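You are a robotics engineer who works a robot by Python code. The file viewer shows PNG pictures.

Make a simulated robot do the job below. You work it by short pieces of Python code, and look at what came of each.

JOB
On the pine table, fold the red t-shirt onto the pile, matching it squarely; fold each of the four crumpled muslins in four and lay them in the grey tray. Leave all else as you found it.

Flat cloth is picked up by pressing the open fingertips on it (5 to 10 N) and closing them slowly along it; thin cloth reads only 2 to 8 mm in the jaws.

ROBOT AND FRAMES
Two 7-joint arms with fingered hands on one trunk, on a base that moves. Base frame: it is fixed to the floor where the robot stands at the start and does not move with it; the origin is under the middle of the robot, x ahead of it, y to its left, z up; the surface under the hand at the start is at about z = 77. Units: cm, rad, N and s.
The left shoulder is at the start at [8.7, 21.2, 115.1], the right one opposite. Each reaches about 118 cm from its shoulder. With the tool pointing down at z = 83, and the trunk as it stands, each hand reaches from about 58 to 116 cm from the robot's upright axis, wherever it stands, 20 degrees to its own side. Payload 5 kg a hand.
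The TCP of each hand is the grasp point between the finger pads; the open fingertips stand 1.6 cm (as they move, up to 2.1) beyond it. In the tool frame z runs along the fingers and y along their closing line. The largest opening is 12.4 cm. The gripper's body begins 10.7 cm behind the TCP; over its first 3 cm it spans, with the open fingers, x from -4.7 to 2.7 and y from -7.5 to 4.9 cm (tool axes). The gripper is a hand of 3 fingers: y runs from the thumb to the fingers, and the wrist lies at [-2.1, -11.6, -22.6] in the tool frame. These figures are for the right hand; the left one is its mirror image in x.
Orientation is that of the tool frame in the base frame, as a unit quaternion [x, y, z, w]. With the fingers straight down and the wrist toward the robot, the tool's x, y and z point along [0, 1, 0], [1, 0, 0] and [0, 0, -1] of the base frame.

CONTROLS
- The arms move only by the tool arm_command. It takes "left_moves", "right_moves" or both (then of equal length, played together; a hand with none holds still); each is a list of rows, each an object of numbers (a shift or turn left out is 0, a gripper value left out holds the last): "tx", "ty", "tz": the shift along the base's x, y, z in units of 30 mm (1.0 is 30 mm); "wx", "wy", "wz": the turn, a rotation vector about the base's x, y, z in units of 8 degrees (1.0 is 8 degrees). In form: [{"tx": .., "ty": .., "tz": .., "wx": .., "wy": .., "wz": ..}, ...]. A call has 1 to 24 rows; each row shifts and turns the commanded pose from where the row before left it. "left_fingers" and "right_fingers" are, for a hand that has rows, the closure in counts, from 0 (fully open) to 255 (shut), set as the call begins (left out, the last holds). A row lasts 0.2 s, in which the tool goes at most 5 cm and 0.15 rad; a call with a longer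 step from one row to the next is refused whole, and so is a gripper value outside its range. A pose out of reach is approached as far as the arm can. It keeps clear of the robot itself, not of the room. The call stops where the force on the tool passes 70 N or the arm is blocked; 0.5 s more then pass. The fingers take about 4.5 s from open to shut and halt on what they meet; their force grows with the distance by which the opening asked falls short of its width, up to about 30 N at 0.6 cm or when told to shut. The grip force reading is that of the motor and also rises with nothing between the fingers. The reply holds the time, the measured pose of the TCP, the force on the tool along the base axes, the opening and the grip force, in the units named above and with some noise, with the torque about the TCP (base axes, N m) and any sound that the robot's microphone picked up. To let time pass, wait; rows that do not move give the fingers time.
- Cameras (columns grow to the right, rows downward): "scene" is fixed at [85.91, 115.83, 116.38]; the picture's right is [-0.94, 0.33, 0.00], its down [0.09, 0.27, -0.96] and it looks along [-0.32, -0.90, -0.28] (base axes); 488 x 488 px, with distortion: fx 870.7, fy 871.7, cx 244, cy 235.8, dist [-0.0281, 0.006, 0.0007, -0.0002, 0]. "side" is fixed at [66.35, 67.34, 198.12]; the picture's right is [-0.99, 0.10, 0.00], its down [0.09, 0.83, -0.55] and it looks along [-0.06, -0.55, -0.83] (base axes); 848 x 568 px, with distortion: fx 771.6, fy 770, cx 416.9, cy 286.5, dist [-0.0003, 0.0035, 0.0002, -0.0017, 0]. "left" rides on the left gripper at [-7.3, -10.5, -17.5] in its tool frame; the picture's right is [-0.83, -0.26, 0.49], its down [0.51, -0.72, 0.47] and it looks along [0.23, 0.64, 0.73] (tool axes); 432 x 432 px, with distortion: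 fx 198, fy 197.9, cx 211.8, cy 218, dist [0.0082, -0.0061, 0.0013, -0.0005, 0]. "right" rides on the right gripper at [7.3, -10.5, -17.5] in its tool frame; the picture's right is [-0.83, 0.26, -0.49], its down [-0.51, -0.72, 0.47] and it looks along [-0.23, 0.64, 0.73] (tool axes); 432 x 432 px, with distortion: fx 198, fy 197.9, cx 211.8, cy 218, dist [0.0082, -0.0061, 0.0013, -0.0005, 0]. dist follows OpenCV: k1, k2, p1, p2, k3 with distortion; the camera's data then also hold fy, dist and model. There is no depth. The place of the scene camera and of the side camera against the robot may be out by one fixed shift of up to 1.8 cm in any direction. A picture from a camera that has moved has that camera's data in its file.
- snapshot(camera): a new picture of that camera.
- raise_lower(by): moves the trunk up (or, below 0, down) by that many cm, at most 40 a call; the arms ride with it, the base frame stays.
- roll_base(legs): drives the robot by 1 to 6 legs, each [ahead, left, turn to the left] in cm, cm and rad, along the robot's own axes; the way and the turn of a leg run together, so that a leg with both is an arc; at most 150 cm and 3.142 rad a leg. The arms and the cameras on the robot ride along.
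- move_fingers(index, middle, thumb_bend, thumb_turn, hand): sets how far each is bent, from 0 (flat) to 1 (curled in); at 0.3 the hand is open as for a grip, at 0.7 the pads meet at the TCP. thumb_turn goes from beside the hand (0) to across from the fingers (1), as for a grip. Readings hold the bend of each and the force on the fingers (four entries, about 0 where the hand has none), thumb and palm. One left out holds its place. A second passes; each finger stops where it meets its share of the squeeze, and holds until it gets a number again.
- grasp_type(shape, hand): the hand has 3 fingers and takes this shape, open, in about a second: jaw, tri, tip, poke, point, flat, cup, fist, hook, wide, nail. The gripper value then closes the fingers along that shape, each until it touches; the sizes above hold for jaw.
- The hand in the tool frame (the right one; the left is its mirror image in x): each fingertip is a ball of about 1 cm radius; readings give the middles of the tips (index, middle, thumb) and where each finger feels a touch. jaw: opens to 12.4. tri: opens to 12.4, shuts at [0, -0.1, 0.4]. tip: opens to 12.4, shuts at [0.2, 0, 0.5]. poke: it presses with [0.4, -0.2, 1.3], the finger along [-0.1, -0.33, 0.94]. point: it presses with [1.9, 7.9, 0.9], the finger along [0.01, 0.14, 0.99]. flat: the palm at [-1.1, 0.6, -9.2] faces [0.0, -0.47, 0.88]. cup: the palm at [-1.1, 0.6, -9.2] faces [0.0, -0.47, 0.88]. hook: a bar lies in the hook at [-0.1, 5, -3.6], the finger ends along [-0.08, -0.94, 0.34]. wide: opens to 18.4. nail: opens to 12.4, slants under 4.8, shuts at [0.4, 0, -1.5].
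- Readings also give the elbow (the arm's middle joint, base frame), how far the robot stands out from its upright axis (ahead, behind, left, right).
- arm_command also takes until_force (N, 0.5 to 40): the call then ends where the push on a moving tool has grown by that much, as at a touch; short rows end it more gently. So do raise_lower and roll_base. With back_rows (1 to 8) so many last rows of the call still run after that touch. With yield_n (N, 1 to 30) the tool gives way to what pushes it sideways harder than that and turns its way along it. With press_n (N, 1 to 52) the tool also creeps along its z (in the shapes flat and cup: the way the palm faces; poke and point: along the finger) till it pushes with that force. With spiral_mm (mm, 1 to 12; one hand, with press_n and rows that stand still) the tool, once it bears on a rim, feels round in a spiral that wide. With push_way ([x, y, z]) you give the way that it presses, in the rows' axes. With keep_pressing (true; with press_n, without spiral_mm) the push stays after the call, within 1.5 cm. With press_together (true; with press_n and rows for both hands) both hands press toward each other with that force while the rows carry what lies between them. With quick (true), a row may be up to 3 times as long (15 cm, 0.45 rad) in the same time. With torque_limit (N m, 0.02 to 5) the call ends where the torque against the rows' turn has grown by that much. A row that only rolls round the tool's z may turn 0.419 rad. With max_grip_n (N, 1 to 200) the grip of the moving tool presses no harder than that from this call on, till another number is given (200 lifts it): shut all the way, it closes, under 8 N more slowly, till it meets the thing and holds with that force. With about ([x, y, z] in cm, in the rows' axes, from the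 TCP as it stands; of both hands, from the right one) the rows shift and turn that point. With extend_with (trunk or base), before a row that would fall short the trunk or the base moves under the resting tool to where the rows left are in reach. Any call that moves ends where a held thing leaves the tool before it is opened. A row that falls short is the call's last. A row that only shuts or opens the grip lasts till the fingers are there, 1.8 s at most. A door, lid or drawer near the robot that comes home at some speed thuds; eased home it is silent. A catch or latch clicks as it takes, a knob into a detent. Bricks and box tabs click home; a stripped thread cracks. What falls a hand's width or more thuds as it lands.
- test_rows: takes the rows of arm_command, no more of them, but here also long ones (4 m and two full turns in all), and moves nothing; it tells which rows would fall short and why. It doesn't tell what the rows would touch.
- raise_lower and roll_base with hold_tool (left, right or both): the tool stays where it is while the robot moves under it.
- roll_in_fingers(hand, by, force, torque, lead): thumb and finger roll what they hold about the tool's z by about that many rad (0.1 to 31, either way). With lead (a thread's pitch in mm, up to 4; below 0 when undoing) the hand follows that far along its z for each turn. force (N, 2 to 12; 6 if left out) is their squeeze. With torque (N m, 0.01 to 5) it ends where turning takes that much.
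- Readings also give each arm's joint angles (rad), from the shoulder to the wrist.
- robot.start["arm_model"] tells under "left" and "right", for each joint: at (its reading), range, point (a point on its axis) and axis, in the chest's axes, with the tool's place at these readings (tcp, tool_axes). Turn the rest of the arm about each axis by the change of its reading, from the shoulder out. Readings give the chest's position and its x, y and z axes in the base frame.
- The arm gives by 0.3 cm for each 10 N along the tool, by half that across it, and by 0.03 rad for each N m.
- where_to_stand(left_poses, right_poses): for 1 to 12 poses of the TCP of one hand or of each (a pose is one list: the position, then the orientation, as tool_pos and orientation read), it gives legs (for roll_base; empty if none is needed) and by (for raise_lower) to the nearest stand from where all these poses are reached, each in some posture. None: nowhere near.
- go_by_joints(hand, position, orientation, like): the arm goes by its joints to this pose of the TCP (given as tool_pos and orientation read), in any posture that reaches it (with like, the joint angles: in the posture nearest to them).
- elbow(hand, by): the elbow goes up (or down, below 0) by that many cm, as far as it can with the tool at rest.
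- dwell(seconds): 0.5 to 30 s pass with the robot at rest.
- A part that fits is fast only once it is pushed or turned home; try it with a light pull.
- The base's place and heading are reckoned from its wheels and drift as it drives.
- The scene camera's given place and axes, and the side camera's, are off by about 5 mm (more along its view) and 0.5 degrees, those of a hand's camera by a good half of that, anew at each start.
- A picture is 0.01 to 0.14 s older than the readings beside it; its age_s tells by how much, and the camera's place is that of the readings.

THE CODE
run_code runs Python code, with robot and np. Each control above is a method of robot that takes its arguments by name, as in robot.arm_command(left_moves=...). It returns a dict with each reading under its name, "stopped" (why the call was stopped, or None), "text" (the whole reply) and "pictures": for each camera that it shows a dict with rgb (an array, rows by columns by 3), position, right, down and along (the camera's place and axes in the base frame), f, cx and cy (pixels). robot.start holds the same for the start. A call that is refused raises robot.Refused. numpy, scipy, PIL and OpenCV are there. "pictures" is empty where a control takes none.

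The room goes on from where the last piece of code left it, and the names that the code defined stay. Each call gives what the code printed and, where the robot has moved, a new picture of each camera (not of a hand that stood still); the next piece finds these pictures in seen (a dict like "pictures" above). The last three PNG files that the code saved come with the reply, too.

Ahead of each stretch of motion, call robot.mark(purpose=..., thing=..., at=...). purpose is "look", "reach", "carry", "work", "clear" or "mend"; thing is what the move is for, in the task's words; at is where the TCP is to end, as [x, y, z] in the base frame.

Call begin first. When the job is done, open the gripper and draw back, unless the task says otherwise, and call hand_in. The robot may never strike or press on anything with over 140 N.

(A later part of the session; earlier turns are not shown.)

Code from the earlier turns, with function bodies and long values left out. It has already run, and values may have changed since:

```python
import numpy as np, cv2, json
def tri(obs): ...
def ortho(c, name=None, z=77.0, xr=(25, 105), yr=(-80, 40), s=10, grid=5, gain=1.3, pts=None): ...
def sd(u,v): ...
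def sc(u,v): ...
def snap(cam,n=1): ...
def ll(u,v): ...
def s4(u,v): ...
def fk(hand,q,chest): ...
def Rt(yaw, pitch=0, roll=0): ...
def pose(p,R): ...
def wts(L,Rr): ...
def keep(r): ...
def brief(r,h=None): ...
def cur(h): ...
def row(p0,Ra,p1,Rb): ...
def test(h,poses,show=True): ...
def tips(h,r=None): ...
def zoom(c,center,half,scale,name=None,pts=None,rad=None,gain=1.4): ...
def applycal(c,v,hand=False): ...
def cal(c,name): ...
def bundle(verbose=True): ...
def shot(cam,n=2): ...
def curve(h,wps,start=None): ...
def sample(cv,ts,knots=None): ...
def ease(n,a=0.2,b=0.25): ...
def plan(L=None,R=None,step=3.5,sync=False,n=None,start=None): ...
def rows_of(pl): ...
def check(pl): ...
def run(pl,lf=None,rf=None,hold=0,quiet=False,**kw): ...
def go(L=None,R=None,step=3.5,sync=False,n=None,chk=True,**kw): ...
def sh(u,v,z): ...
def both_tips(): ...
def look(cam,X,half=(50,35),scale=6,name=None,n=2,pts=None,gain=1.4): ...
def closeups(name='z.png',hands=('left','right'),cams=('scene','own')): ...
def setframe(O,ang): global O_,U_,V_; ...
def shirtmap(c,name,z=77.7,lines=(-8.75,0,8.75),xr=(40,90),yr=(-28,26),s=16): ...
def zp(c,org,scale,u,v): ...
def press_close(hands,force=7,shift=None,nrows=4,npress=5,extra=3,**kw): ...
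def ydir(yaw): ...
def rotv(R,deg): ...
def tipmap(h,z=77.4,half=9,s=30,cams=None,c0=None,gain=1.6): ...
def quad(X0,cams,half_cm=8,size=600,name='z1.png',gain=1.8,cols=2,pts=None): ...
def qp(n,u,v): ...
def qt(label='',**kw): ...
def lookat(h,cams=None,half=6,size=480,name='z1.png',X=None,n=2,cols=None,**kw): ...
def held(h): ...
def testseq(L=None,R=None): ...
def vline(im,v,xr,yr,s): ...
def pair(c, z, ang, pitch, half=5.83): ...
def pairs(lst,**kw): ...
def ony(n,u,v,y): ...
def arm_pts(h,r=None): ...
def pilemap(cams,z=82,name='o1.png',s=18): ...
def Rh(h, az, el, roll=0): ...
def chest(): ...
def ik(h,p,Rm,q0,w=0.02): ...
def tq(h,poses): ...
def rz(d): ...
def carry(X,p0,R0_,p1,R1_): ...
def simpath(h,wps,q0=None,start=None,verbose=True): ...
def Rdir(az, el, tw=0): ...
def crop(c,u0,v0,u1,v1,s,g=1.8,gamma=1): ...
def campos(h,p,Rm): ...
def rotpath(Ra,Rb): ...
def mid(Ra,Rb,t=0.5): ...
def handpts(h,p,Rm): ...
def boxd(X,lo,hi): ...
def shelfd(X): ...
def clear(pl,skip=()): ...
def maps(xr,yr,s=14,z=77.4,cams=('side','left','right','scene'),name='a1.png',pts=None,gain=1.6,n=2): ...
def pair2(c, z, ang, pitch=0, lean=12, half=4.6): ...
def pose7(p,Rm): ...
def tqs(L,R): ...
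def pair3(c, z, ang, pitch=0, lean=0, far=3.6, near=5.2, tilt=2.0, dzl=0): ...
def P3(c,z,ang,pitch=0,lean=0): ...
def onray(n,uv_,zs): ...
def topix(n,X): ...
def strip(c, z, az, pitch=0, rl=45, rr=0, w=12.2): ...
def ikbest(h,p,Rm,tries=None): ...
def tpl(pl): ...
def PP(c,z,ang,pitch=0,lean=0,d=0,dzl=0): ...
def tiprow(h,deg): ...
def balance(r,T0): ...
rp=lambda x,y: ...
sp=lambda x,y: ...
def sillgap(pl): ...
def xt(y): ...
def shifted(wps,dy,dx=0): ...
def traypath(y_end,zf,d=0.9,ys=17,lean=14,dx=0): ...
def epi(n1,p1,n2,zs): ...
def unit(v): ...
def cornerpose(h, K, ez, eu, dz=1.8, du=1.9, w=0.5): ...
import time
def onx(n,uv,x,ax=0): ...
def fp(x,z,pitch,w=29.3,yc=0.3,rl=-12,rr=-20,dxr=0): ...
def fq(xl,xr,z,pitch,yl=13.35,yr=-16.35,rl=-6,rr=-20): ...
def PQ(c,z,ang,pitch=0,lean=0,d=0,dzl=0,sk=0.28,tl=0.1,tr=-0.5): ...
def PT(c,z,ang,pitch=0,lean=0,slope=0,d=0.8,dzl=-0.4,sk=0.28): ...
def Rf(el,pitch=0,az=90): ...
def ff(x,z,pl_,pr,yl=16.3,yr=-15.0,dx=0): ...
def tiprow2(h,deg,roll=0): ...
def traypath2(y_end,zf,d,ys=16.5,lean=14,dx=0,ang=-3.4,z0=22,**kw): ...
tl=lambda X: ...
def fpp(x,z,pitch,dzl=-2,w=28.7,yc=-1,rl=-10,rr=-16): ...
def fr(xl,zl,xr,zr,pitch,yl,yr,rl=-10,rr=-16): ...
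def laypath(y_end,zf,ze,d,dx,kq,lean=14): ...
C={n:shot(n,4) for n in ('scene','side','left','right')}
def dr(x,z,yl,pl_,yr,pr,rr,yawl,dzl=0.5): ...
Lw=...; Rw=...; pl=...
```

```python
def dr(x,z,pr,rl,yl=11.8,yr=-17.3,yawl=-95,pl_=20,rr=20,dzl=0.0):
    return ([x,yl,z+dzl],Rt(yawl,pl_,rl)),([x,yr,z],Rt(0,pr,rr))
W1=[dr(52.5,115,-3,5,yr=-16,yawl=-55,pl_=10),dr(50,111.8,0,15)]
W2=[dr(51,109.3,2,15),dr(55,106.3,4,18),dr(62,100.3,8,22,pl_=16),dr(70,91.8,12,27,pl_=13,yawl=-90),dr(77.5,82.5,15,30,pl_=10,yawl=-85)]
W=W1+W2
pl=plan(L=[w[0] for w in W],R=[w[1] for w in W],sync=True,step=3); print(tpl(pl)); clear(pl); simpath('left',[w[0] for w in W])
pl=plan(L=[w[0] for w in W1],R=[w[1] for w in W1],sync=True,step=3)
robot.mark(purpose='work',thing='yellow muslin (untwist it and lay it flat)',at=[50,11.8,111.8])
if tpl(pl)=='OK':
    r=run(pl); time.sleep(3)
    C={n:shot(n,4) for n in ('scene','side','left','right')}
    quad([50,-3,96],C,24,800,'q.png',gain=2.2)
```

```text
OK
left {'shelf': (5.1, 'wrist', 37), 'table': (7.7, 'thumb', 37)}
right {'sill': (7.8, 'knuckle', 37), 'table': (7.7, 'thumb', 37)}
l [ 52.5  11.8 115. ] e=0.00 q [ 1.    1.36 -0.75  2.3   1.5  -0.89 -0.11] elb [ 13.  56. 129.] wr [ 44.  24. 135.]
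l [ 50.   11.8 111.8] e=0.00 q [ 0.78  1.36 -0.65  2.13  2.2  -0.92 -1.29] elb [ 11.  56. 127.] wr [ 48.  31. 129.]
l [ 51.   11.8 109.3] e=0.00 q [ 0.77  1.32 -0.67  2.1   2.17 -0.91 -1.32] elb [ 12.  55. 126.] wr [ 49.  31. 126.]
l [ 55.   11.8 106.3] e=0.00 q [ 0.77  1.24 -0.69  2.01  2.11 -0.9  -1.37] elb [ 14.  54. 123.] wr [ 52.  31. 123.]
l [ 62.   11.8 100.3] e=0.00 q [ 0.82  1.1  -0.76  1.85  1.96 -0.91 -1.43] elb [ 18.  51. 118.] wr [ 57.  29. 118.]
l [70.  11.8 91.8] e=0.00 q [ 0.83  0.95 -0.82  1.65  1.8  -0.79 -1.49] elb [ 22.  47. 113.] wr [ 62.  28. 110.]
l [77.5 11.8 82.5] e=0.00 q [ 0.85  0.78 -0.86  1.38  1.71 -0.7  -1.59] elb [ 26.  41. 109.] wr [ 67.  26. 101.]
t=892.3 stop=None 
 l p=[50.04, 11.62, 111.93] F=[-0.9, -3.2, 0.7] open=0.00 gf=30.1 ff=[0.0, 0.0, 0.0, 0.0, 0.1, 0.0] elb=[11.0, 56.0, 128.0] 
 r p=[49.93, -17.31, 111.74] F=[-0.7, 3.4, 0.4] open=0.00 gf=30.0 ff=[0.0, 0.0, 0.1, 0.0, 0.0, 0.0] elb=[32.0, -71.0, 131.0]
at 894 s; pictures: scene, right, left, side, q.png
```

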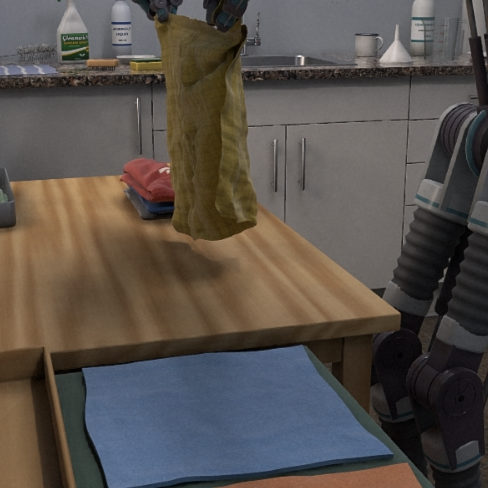

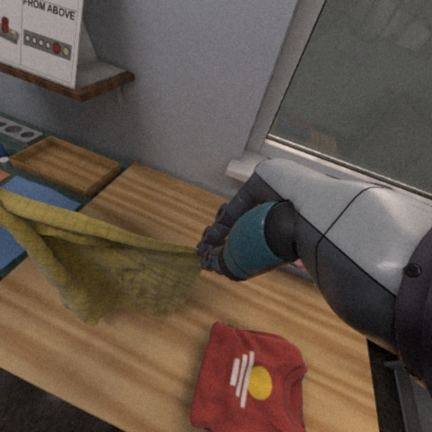

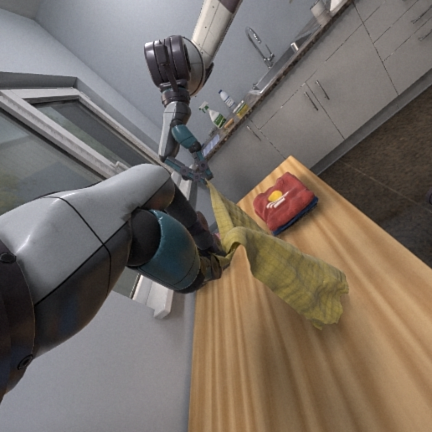

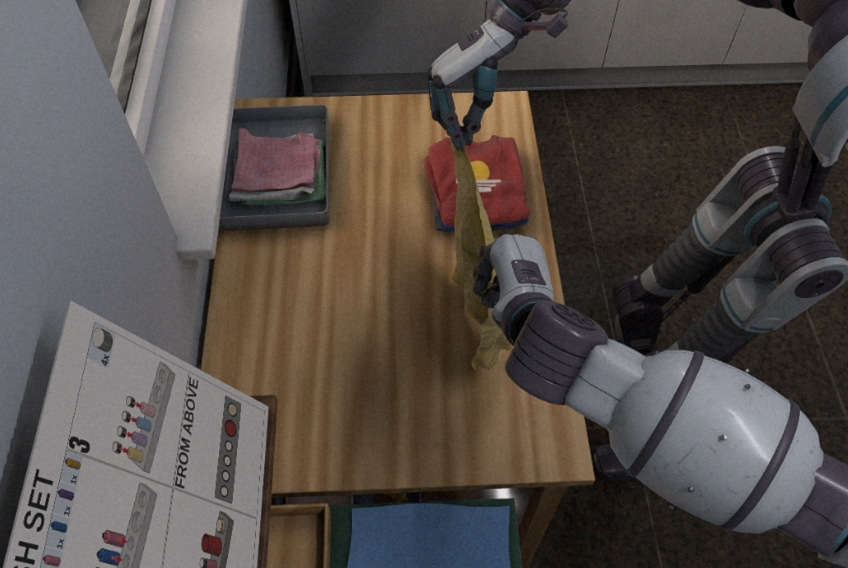

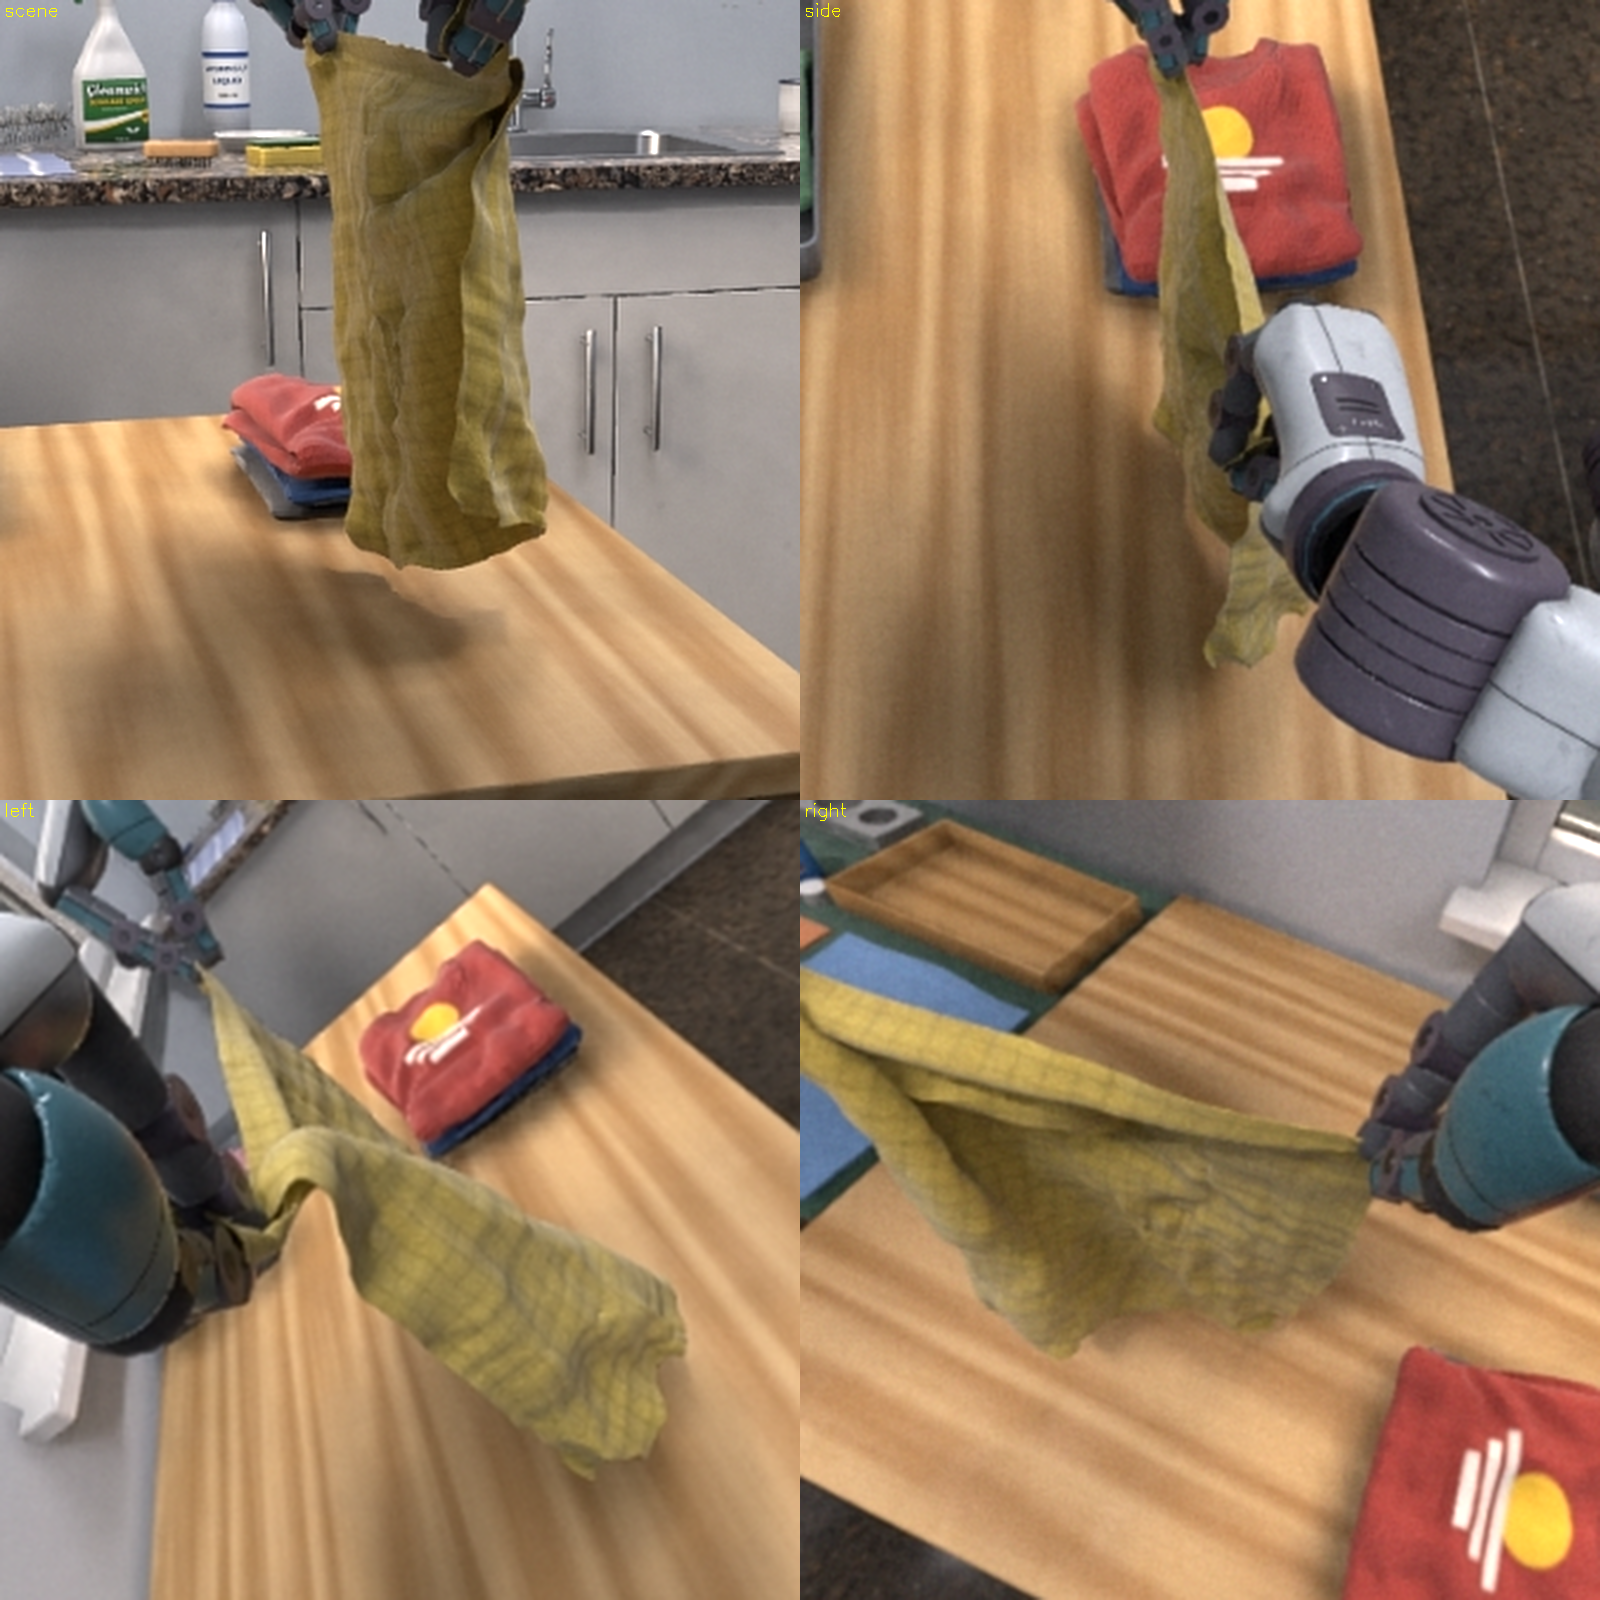

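```python
qt('Lcorner',scene=(452,492),side=(1214,664),left=(592,1478))
qt('L2',scene=(502,527),side=(1250,668),left=(645,1458))
qt('lobe',scene=(545,530),left=(685,1350),right=(1065,1357))
qt('Rcorner',scene=(350,540),side=(1160,425),right=(1262,1332))
for R_ in [(-100,30,45),(-100,35,55),(-110,30,50),(-95,45,50)]:
    print(R_,tq('left',[([50,14,112],Rt(*R_))])[:80]); simpath('left',[([50,14,112],Rt(*R_))])
```

```text
Lcorner [50.72 10.31 87.72] [0.49 0.08 0.42]
L2 [48.18  9.82 85.59] [0.08 0.09 0.05]
lobe [43.27  2.18 81.6 ] [1.49 1.97 1.55]
Rcorner [ 50.22 -12.14  79.35] [0.7  0.57 1.17]
(-100, 30, 45) OK
l [ 50.  14. 112.] e=0.51 q [ 2.44  1.68 -2.56  2.23  2.85 -0.5  -2.31] elb [  2.  57. 132.] wr [ 39.  35. 122.]
(-100, 35, 55) OK
l [ 50.  14. 112.] e=0.00 q [-0.27  1.09  0.27  2.25  2.47 -0.57 -2.1 ] elb [ -5.  52. 115.] wr [ 36.  35. 117.]
(-110, 30, 50) OK
l [ 50.  14. 112.] e=0.00 q [-0.16  1.33  0.13  2.15  2.68 -0.72 -2.25] elb [  2.  56. 124.] wr [ 41.  36. 120.]
(-95, 45, 50) OK
l [ 50.  14. 112.] e=0.00 q [-0.25  0.99  0.26  2.23  2.5  -0.59 -2.01] elb [ -6.  50. 112.] wr [ 36.  35. 115.]
at 894 s; pictures: scene, side
```

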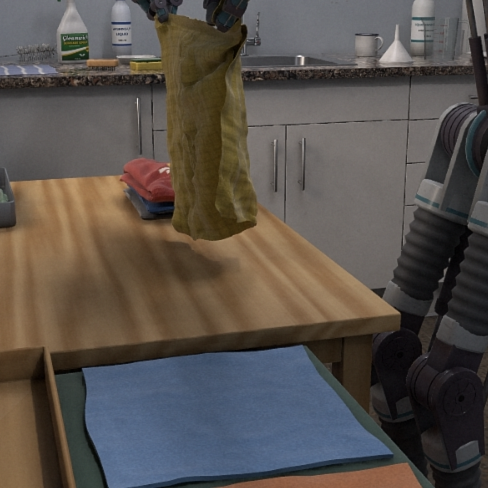

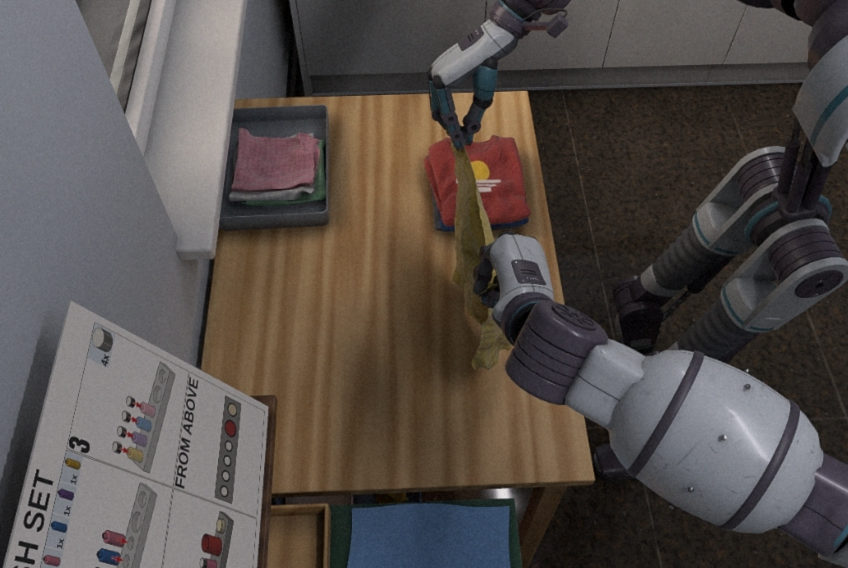

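```python
Lw=[([50,13.2,107.3],Rt(-97,25,28))]; Rw=[([50,-14.3,112.2],Rt(0,0,20))]
simpath('left',Lw)
r=go(L=Lw,R=Rw,step=2); time.sleep(3)
C={n:shot(n,4) for n in ('scene','side','left','right')}
quad([50,-1,94],C,22,800,'q.png',gain=2.2)
```

```text
l [ 50.   13.2 107.3] e=0.00 q [ 0.5   1.47 -0.59  2.15  2.48 -0.64 -1.82] elb [  7.  57. 130.] wr [ 44.  33. 121.]
t=894.6 stop=None 
 l p=[49.97, 13.39, 107.29] F=[-1.4, -0.3, 1.0] open=0.00 gf=29.9 ff=[0.0, 0.0, 0.0, 0.1, 0.0, 0.0] elb=[7.0, 57.0, 131.0] 
 r p=[50.06, -14.31, 112.21] F=[-0.9, 0.7, 0.1] open=0.00 gf=30.1 ff=[0.0, 0.0, 0.0, 0.1, 0.0, 0.1] elb=[34.0, -68.0, 130.0]
Traceback (most recent call last):
  File "code364", line 4, in <module>
    C={n:shot(n,4) for n in ('scene','side','left','right')}
         ~~~~^^^^^
  File "code9", line 42, in shot
    def shot(cam,n=2): return cal(snap(cam,n),cam)
                              ~~~^^^^^^^^^^^^^^^^^
  File "code9", line 10, in cal
    def cal(c,name): return applycal(c,CAL[name],name in('left','right'))
                            ~~~~~~~~^^^^^^^^^^^^^^^^^^^^^^^^^^^^^^^^^^^^^
  File "code9", line 4, in applycal
    c=dict(c); R=R_(c)
                 ~~^^^
TypeError: 'tuple' object is not callable
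at 896 s; pictures: scene, right, left, side
```

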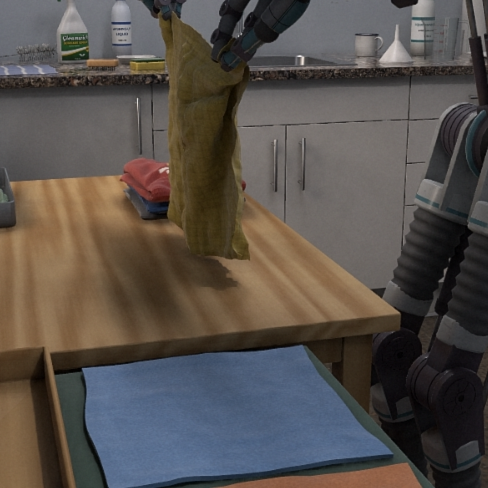

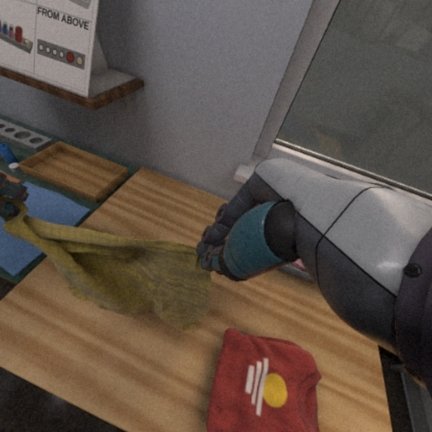

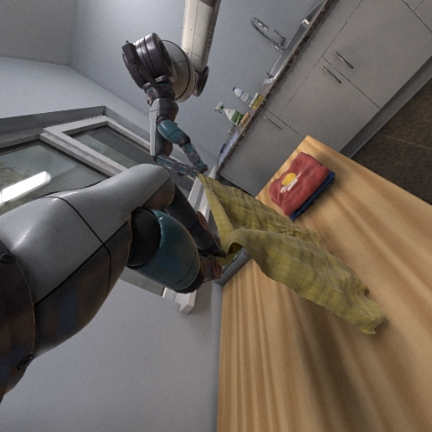

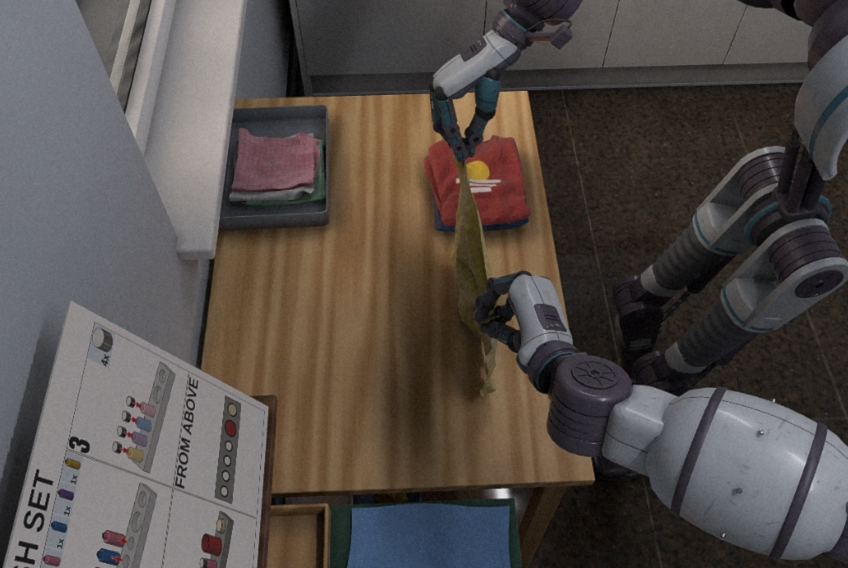

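```python
def R_(c): return np.array([c['right'],c['down'],c['along']],float)
C={n:shot(n,4) for n in ('scene','side','left','right')}
quad([50,-1,90],C,22,800,'q.png',gain=2.2,pts=np.array([cur('left')[0],cur('right')[0]]))
```

```text
at 896 s; pictures: q.png
```

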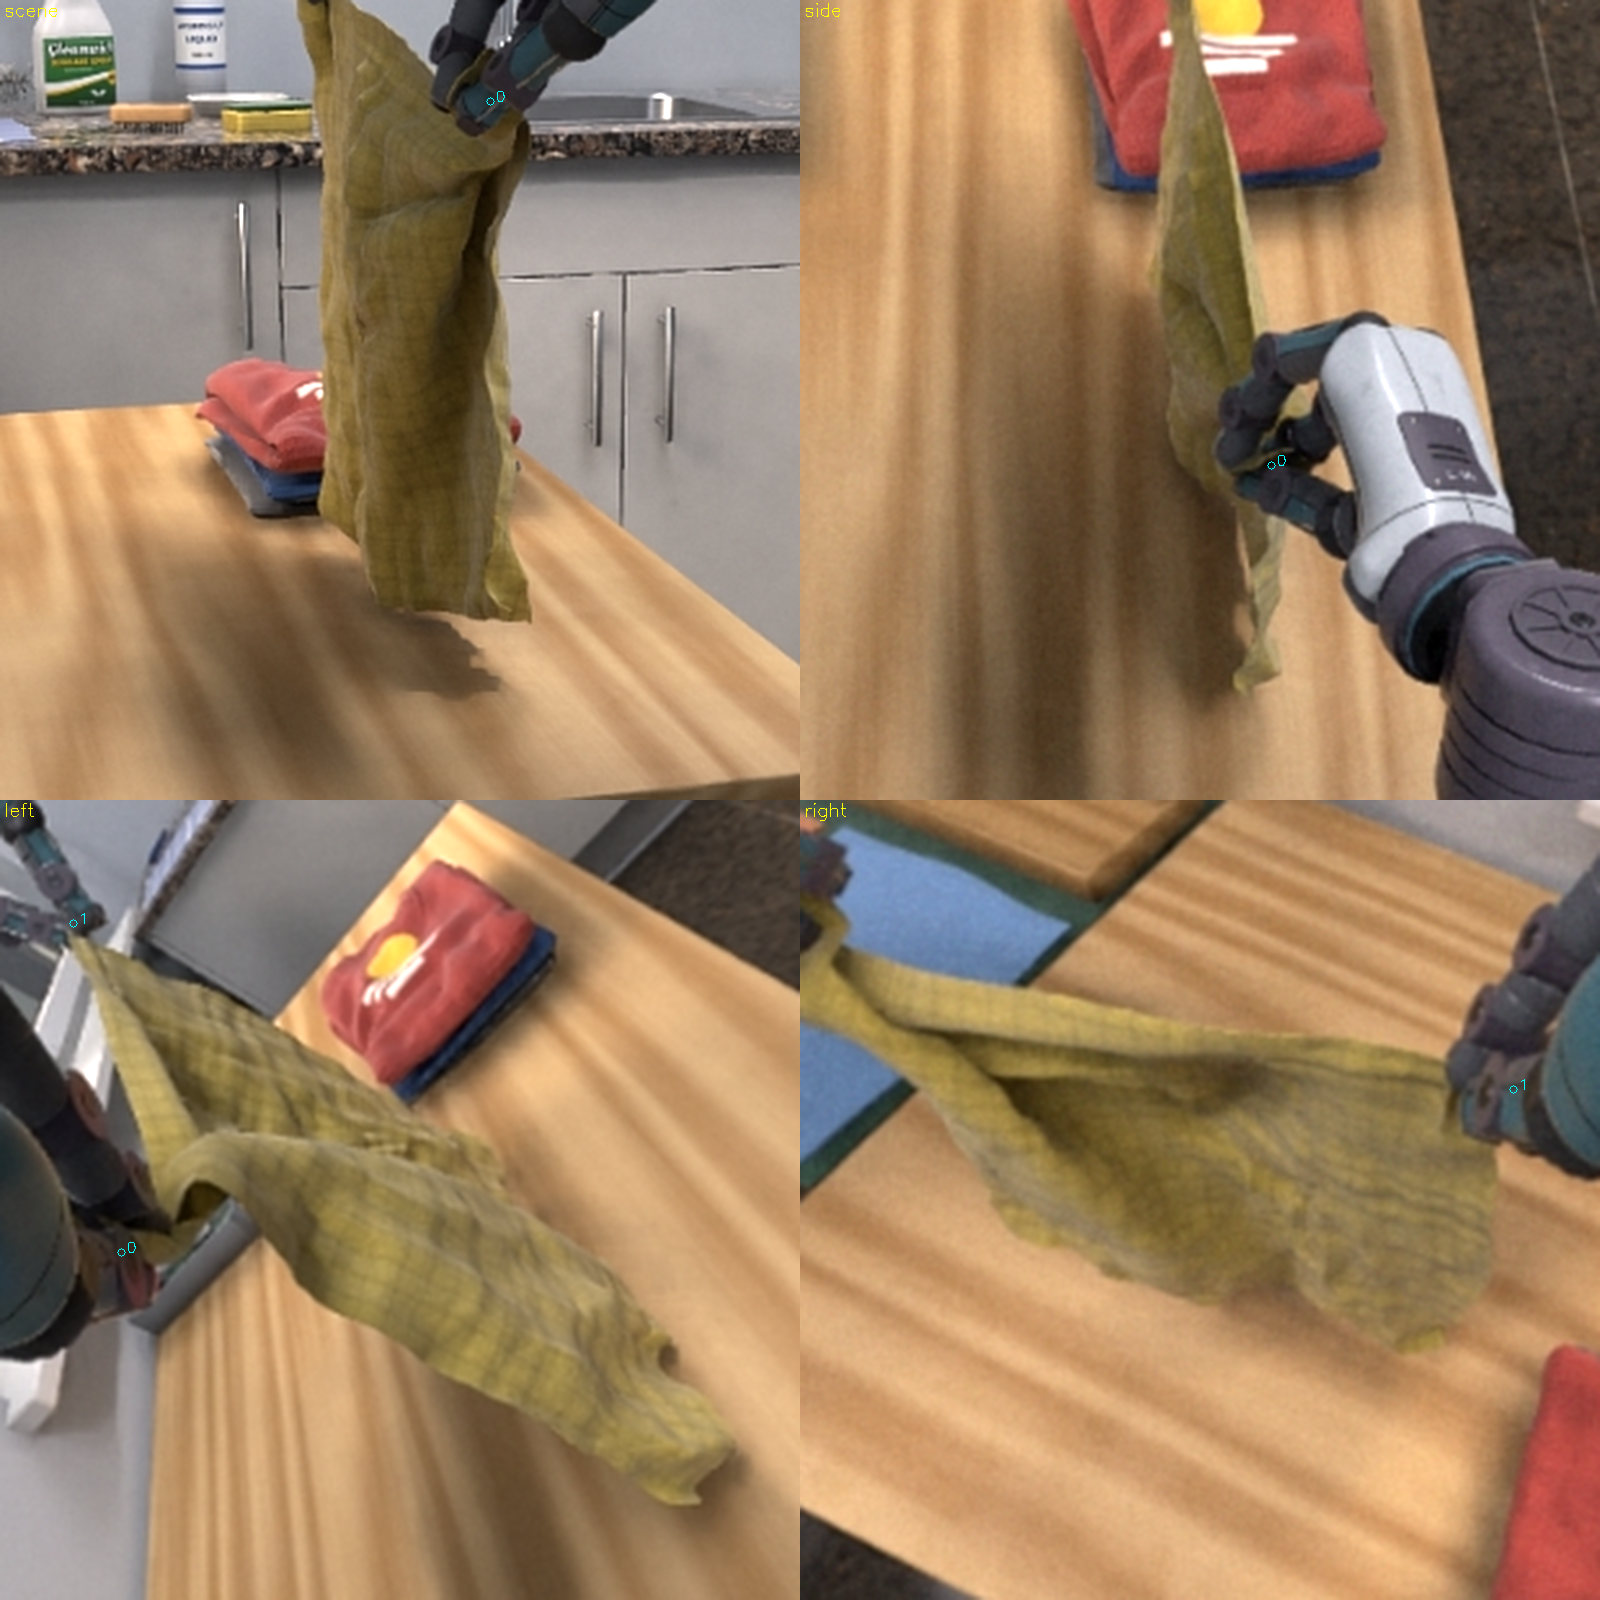

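```python
qt('L2',scene=(530,622),side=(1279,675),left=(735,1450))
qt('Ltip',scene=(488,580),side=(1241,690),left=(700,1502))
qt('mid',scene=(380,607),left=(670,1345),right=(1215,1303))
qt('R',scene=(323,515),left=(490,1150),right=(1440,1345))
qt('R',scene=(323,515),side=(1150,275),right=(1440,1345))
```

```text
L2 [46.93 11.34 80.63] [0.13 0.12 0.24]
Ltip [49.25 13.1  83.09] [0.87 0.3  1.1 ]
mid [49.14  0.09 76.06] [3.42 3.11 1.45]
R [ 49.64 -15.89  78.39] [1.72 1.89 0.3 ]
R [ 50.15 -16.57  79.76] [0.35 0.56 0.83]
at 896 s; pictures: none, as the robot has not moved
```

```python
Lw=[([51.5,13.2,104.4],Rt(-97,25,28)),([55.5,12.8,101.6],Rt(-96,24,28)),([62,12.2,96.4],Rt(-94,22,29)),([69.5,11.8,89.5],Rt(-91,19,30)),([77.5,11.6,82.0],Rt(-88,16,32))]
Rw=[([51.5,-14.3,109.3],Rt(0,2,20)),([55.7,-14.7,106.3],Rt(0,4,20)),([62.8,-15.3,100.4],Rt(0,8,20)),([71.3,-15.8,92.0],Rt(0,12,18)),([80.5,-16.0,82.0],Rt(0,15,16))]
pl=plan(L=Lw,R=Rw,sync=True,step=2.5); print(tpl(pl),len(pl['left'][0])); clear(pl); simpath('left',Lw)
print(np.linalg.norm(pl['left'][0]-pl['right'][0],axis=1).round(1))
robot.mark(purpose='work',thing='yellow muslin (lay it flat)',at=[80.5,-16,82])
if tpl(pl)=='OK':
    r=run(pl); time.sleep(1)
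    maps((38,90),(-26,22),s=15,z=77.6,name='a1.png')
```

```text
OK 23
left {'shelf': (5.8, 'wrist', 22), 'table': (6.6, 'thumb', 22)}
right {'sill': (4.9, 'knuckle', 22), 'table': (7.3, 'thumb', 22)}
l [ 51.5  13.2 104.4] e=0.00 q [ 0.58  1.41 -0.7   2.09  2.45 -0.65 -1.84] elb [  8.  56. 128.] wr [ 45.  33. 118.]
l [ 55.5  12.8 101.6] e=0.00 q [ 0.66  1.3  -0.75  2.    2.32 -0.67 -1.76] elb [ 11.  55. 124.] wr [ 49.  33. 116.]
l [62.  12.2 96.4] e=0.00 q [ 0.74  1.15 -0.83  1.84  2.18 -0.68 -1.73] elb [ 16.  52. 118.] wr [ 54.  31. 111.]
l [69.5 11.8 89.5] e=0.00 q [ 0.81  0.98 -0.89  1.61  2.07 -0.68 -1.75] elb [ 21.  47. 114.] wr [ 60.  30. 105.]
l [77.5 11.6 82. ] e=0.00 q [ 0.87  0.79 -0.92  1.32  2.02 -0.67 -1.87] elb [ 26.  41. 109.] wr [67. 28. 98.]
[28.1 28.1 28.  27.9 27.9 27.9 27.9 27.8 27.8 27.8 27.8 27.8 27.8 27.8
 27.8 27.8 27.8 27.7 27.7 27.8 27.8 27.8 27.8]
t=900.9 stop=None 
 l p=[77.47, 11.54, 81.92] F=[-1.5, 0.0, 0.8] open=0.00 gf=29.8 ff=[0.0, 0.1, 0.0, 0.0, 0.0, 0.1] elb=[26.0, 41.0, 109.0] 
 r p=[80.48, -16.07, 82.04] F=[-0.5, 0.6, 0.2] open=0.00 gf=29.9 ff=[0.1, 0.0, 0.1, 0.0, 0.0, 0.1] elb=[38.0, -57.0, 116.0]
at 901 s; pictures: scene, right, left, side, a1.png
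```

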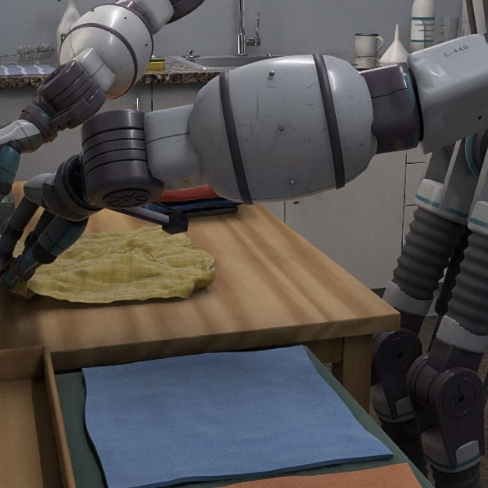

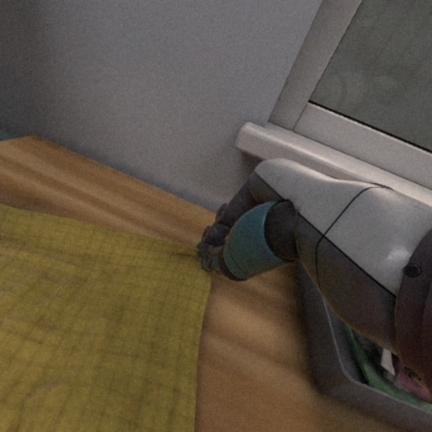

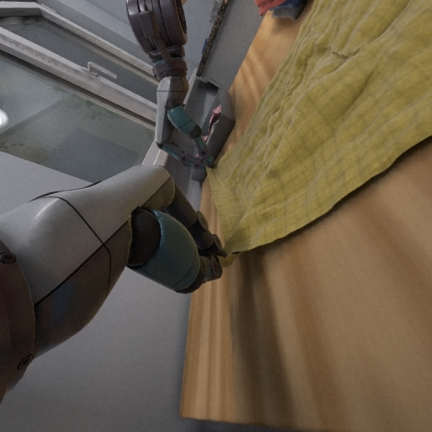

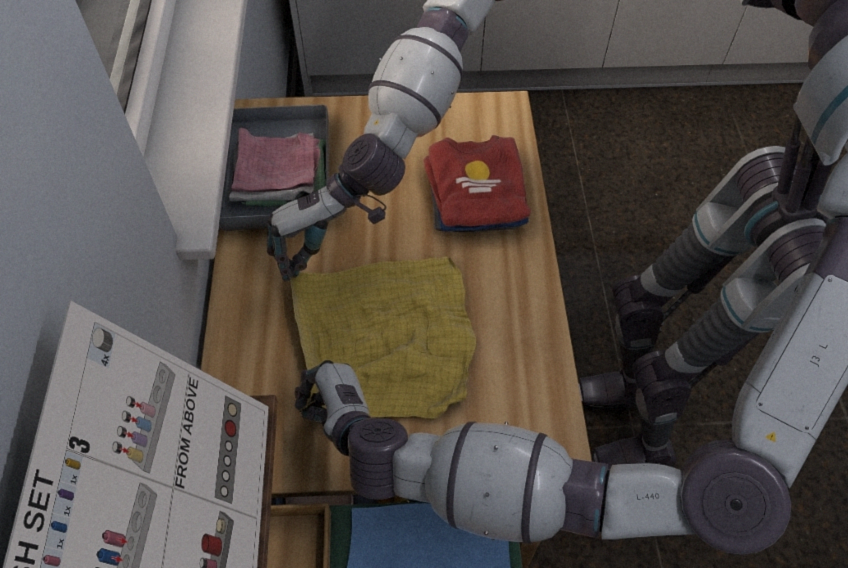

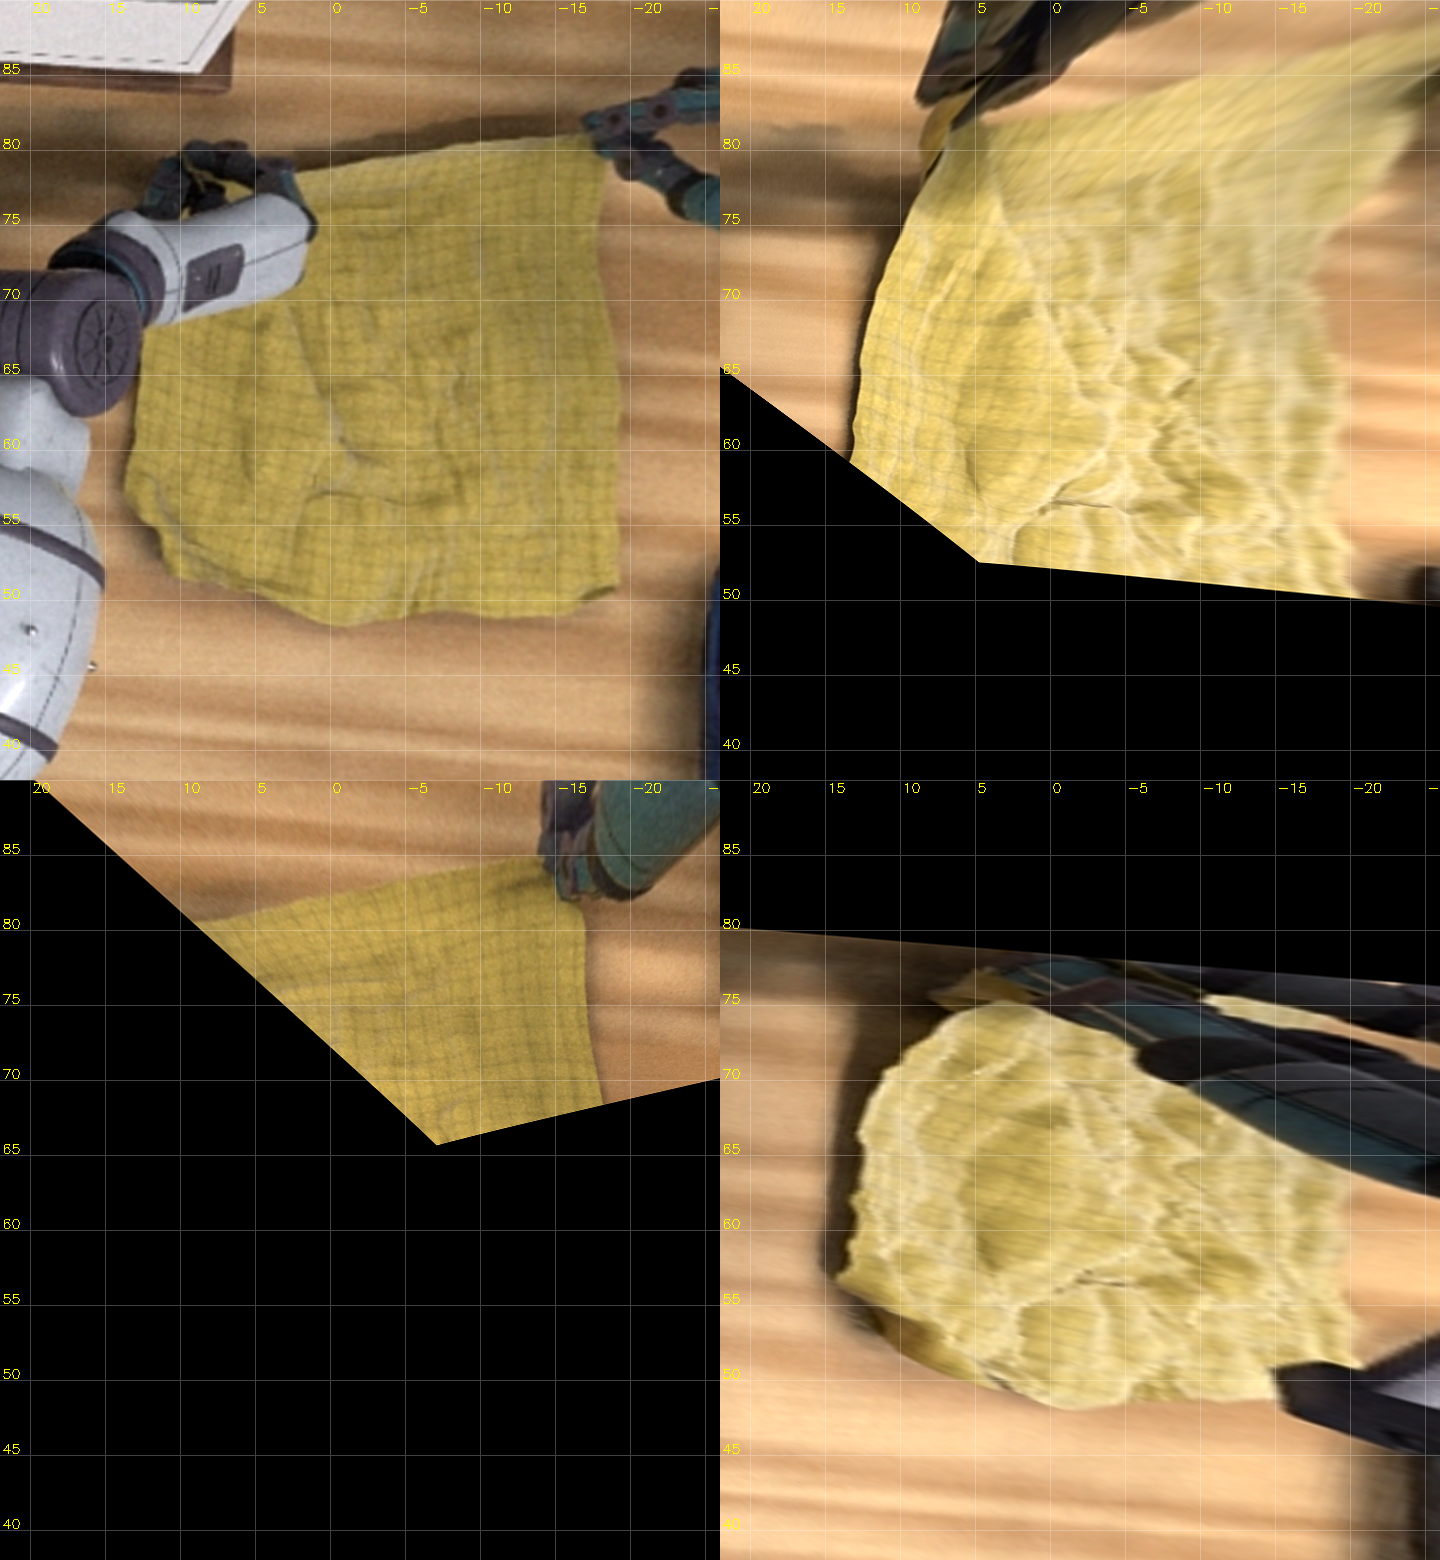

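```python
C={n:shot(n,8) for n in ('scene','side')}
quad([54,9,78],C,8,800,'q.png',gain=2.4)
quad([51,-16,78],C,6,600,'q2.png',gain=2.4)
```

```text
at 901 s; pictures: q.png, q2.png
```

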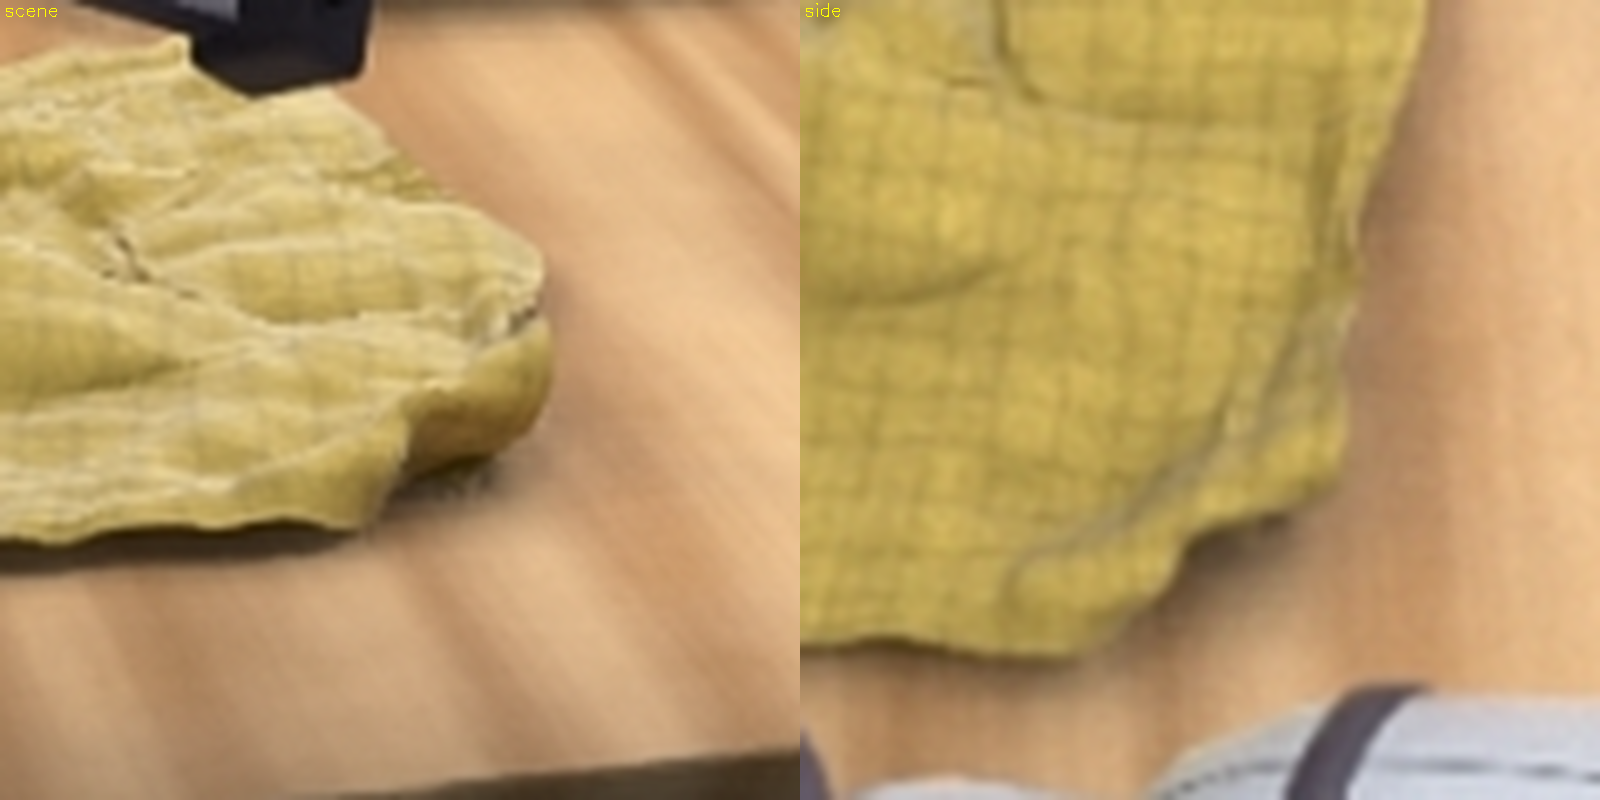

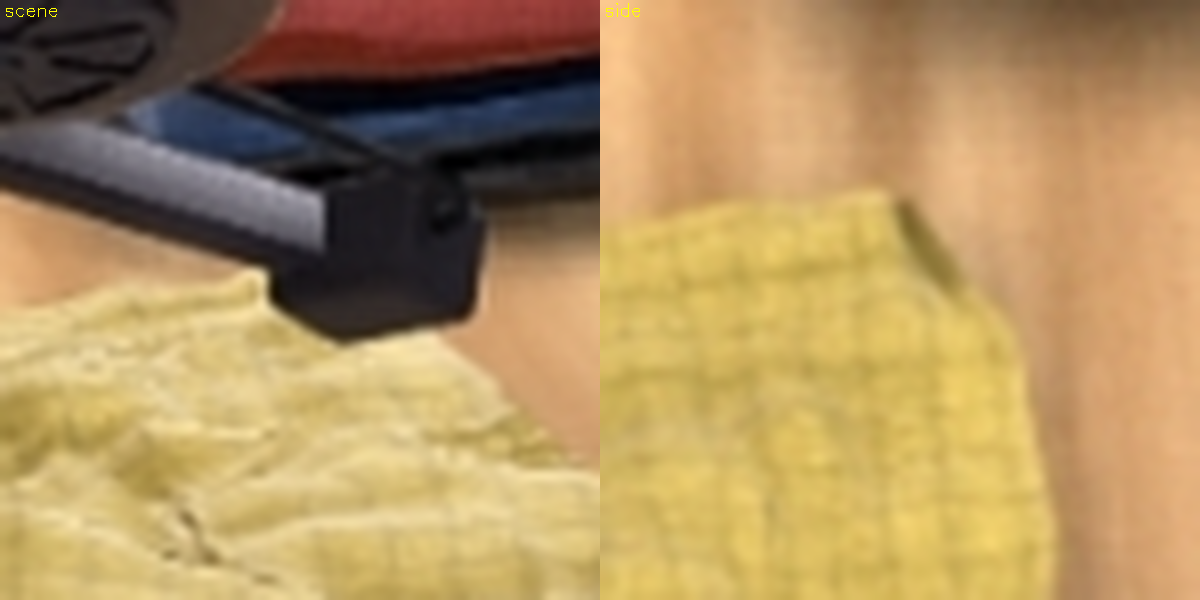

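```python
Lw=[([81,9,81.8],Rt(-86,15,37)),([85,6.3,81.6],Rt(-84,14,41))]
Rw=[([83.8,-18.6,82],Rt(0,27,15)),([87.3,-21.3,82],Rt(0,38,14))]
pl=plan(L=Lw,R=Rw,sync=True,step=1.2); print(tpl(pl),len(pl['left'][0])); clear(pl); print(sillgap(pl)); simpath('left',Lw); simpath('right',Rw)
print(np.linalg.norm(pl['left'][0]-pl['right'][0],axis=1).round(1))
for h in pl:
    P,Rs=pl[h]
    print(h,[(n,X.round(1).tolist()) for X,r_,n in handpts(h,P[-1],Rs[-1])])
```

```text
OK 12
left {'shelf': (3.6, 'wrist', 11), 'table': (5.8, 'thumb', 10)}
right {'sill': (1.6, 'knuckle', 11), 'table': (4.7, 'thumb', 11), 'pile': (6.9, 'wrist', 11)}
(1.9, 'right', 11, (-3.7, 6.5, -5))
l [81.   9.  81.8] e=0.00 q [ 0.87  0.72 -0.91  1.29  1.93 -0.57 -1.86] elb [ 27.  39. 108.] wr [68. 24. 97.]
l [85.   6.3 81.6] e=0.00 q [ 0.91  0.64 -0.93  1.22  1.86 -0.48 -1.85] elb [ 30.  35. 107.] wr [70. 21. 97.]
r [ 83.8 -18.6  82. ] e=0.00 q [ 1.14  0.6  -1.5   1.44 -0.23 -0.63  1.82] elb [ 36. -57. 112.] wr [ 64. -26.  96.]
r [ 87.3 -21.3  82. ] e=0.00 q [ 1.05  0.57 -1.39  1.32 -0.64 -0.58  2.05] elb [ 34. -56. 109.] wr [ 65. -29.  92.]
[27.8 27.8 27.8 27.8 27.8 27.7 27.7 27.7 27.7 27.7 27.7 27.7]
left [('cam', [66.8, 16.7, 87.2]), ('wrist', [70.2, 20.5, 96.7]), ('base', [73.7, 14.2, 93.2]), ('body', [77.6, 8.9, 90.8]), ('knuckle', [80.4, 3.5, 88.7]), ('thumb', [80.5, 11.3, 84.9])]
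right [('cam', [67.5, -18.5, 90.3]), ('wrist', [65.0, -28.8, 91.7]), ('base', [72.6, -26.4, 91.1]), ('body', [79.5, -25.2, 90.4]), ('knuckle', [85.7, -23.7, 90.5]), ('thumb', [80.2, -22.8, 83.8])]
at 901 s; pictures: scene, side
```

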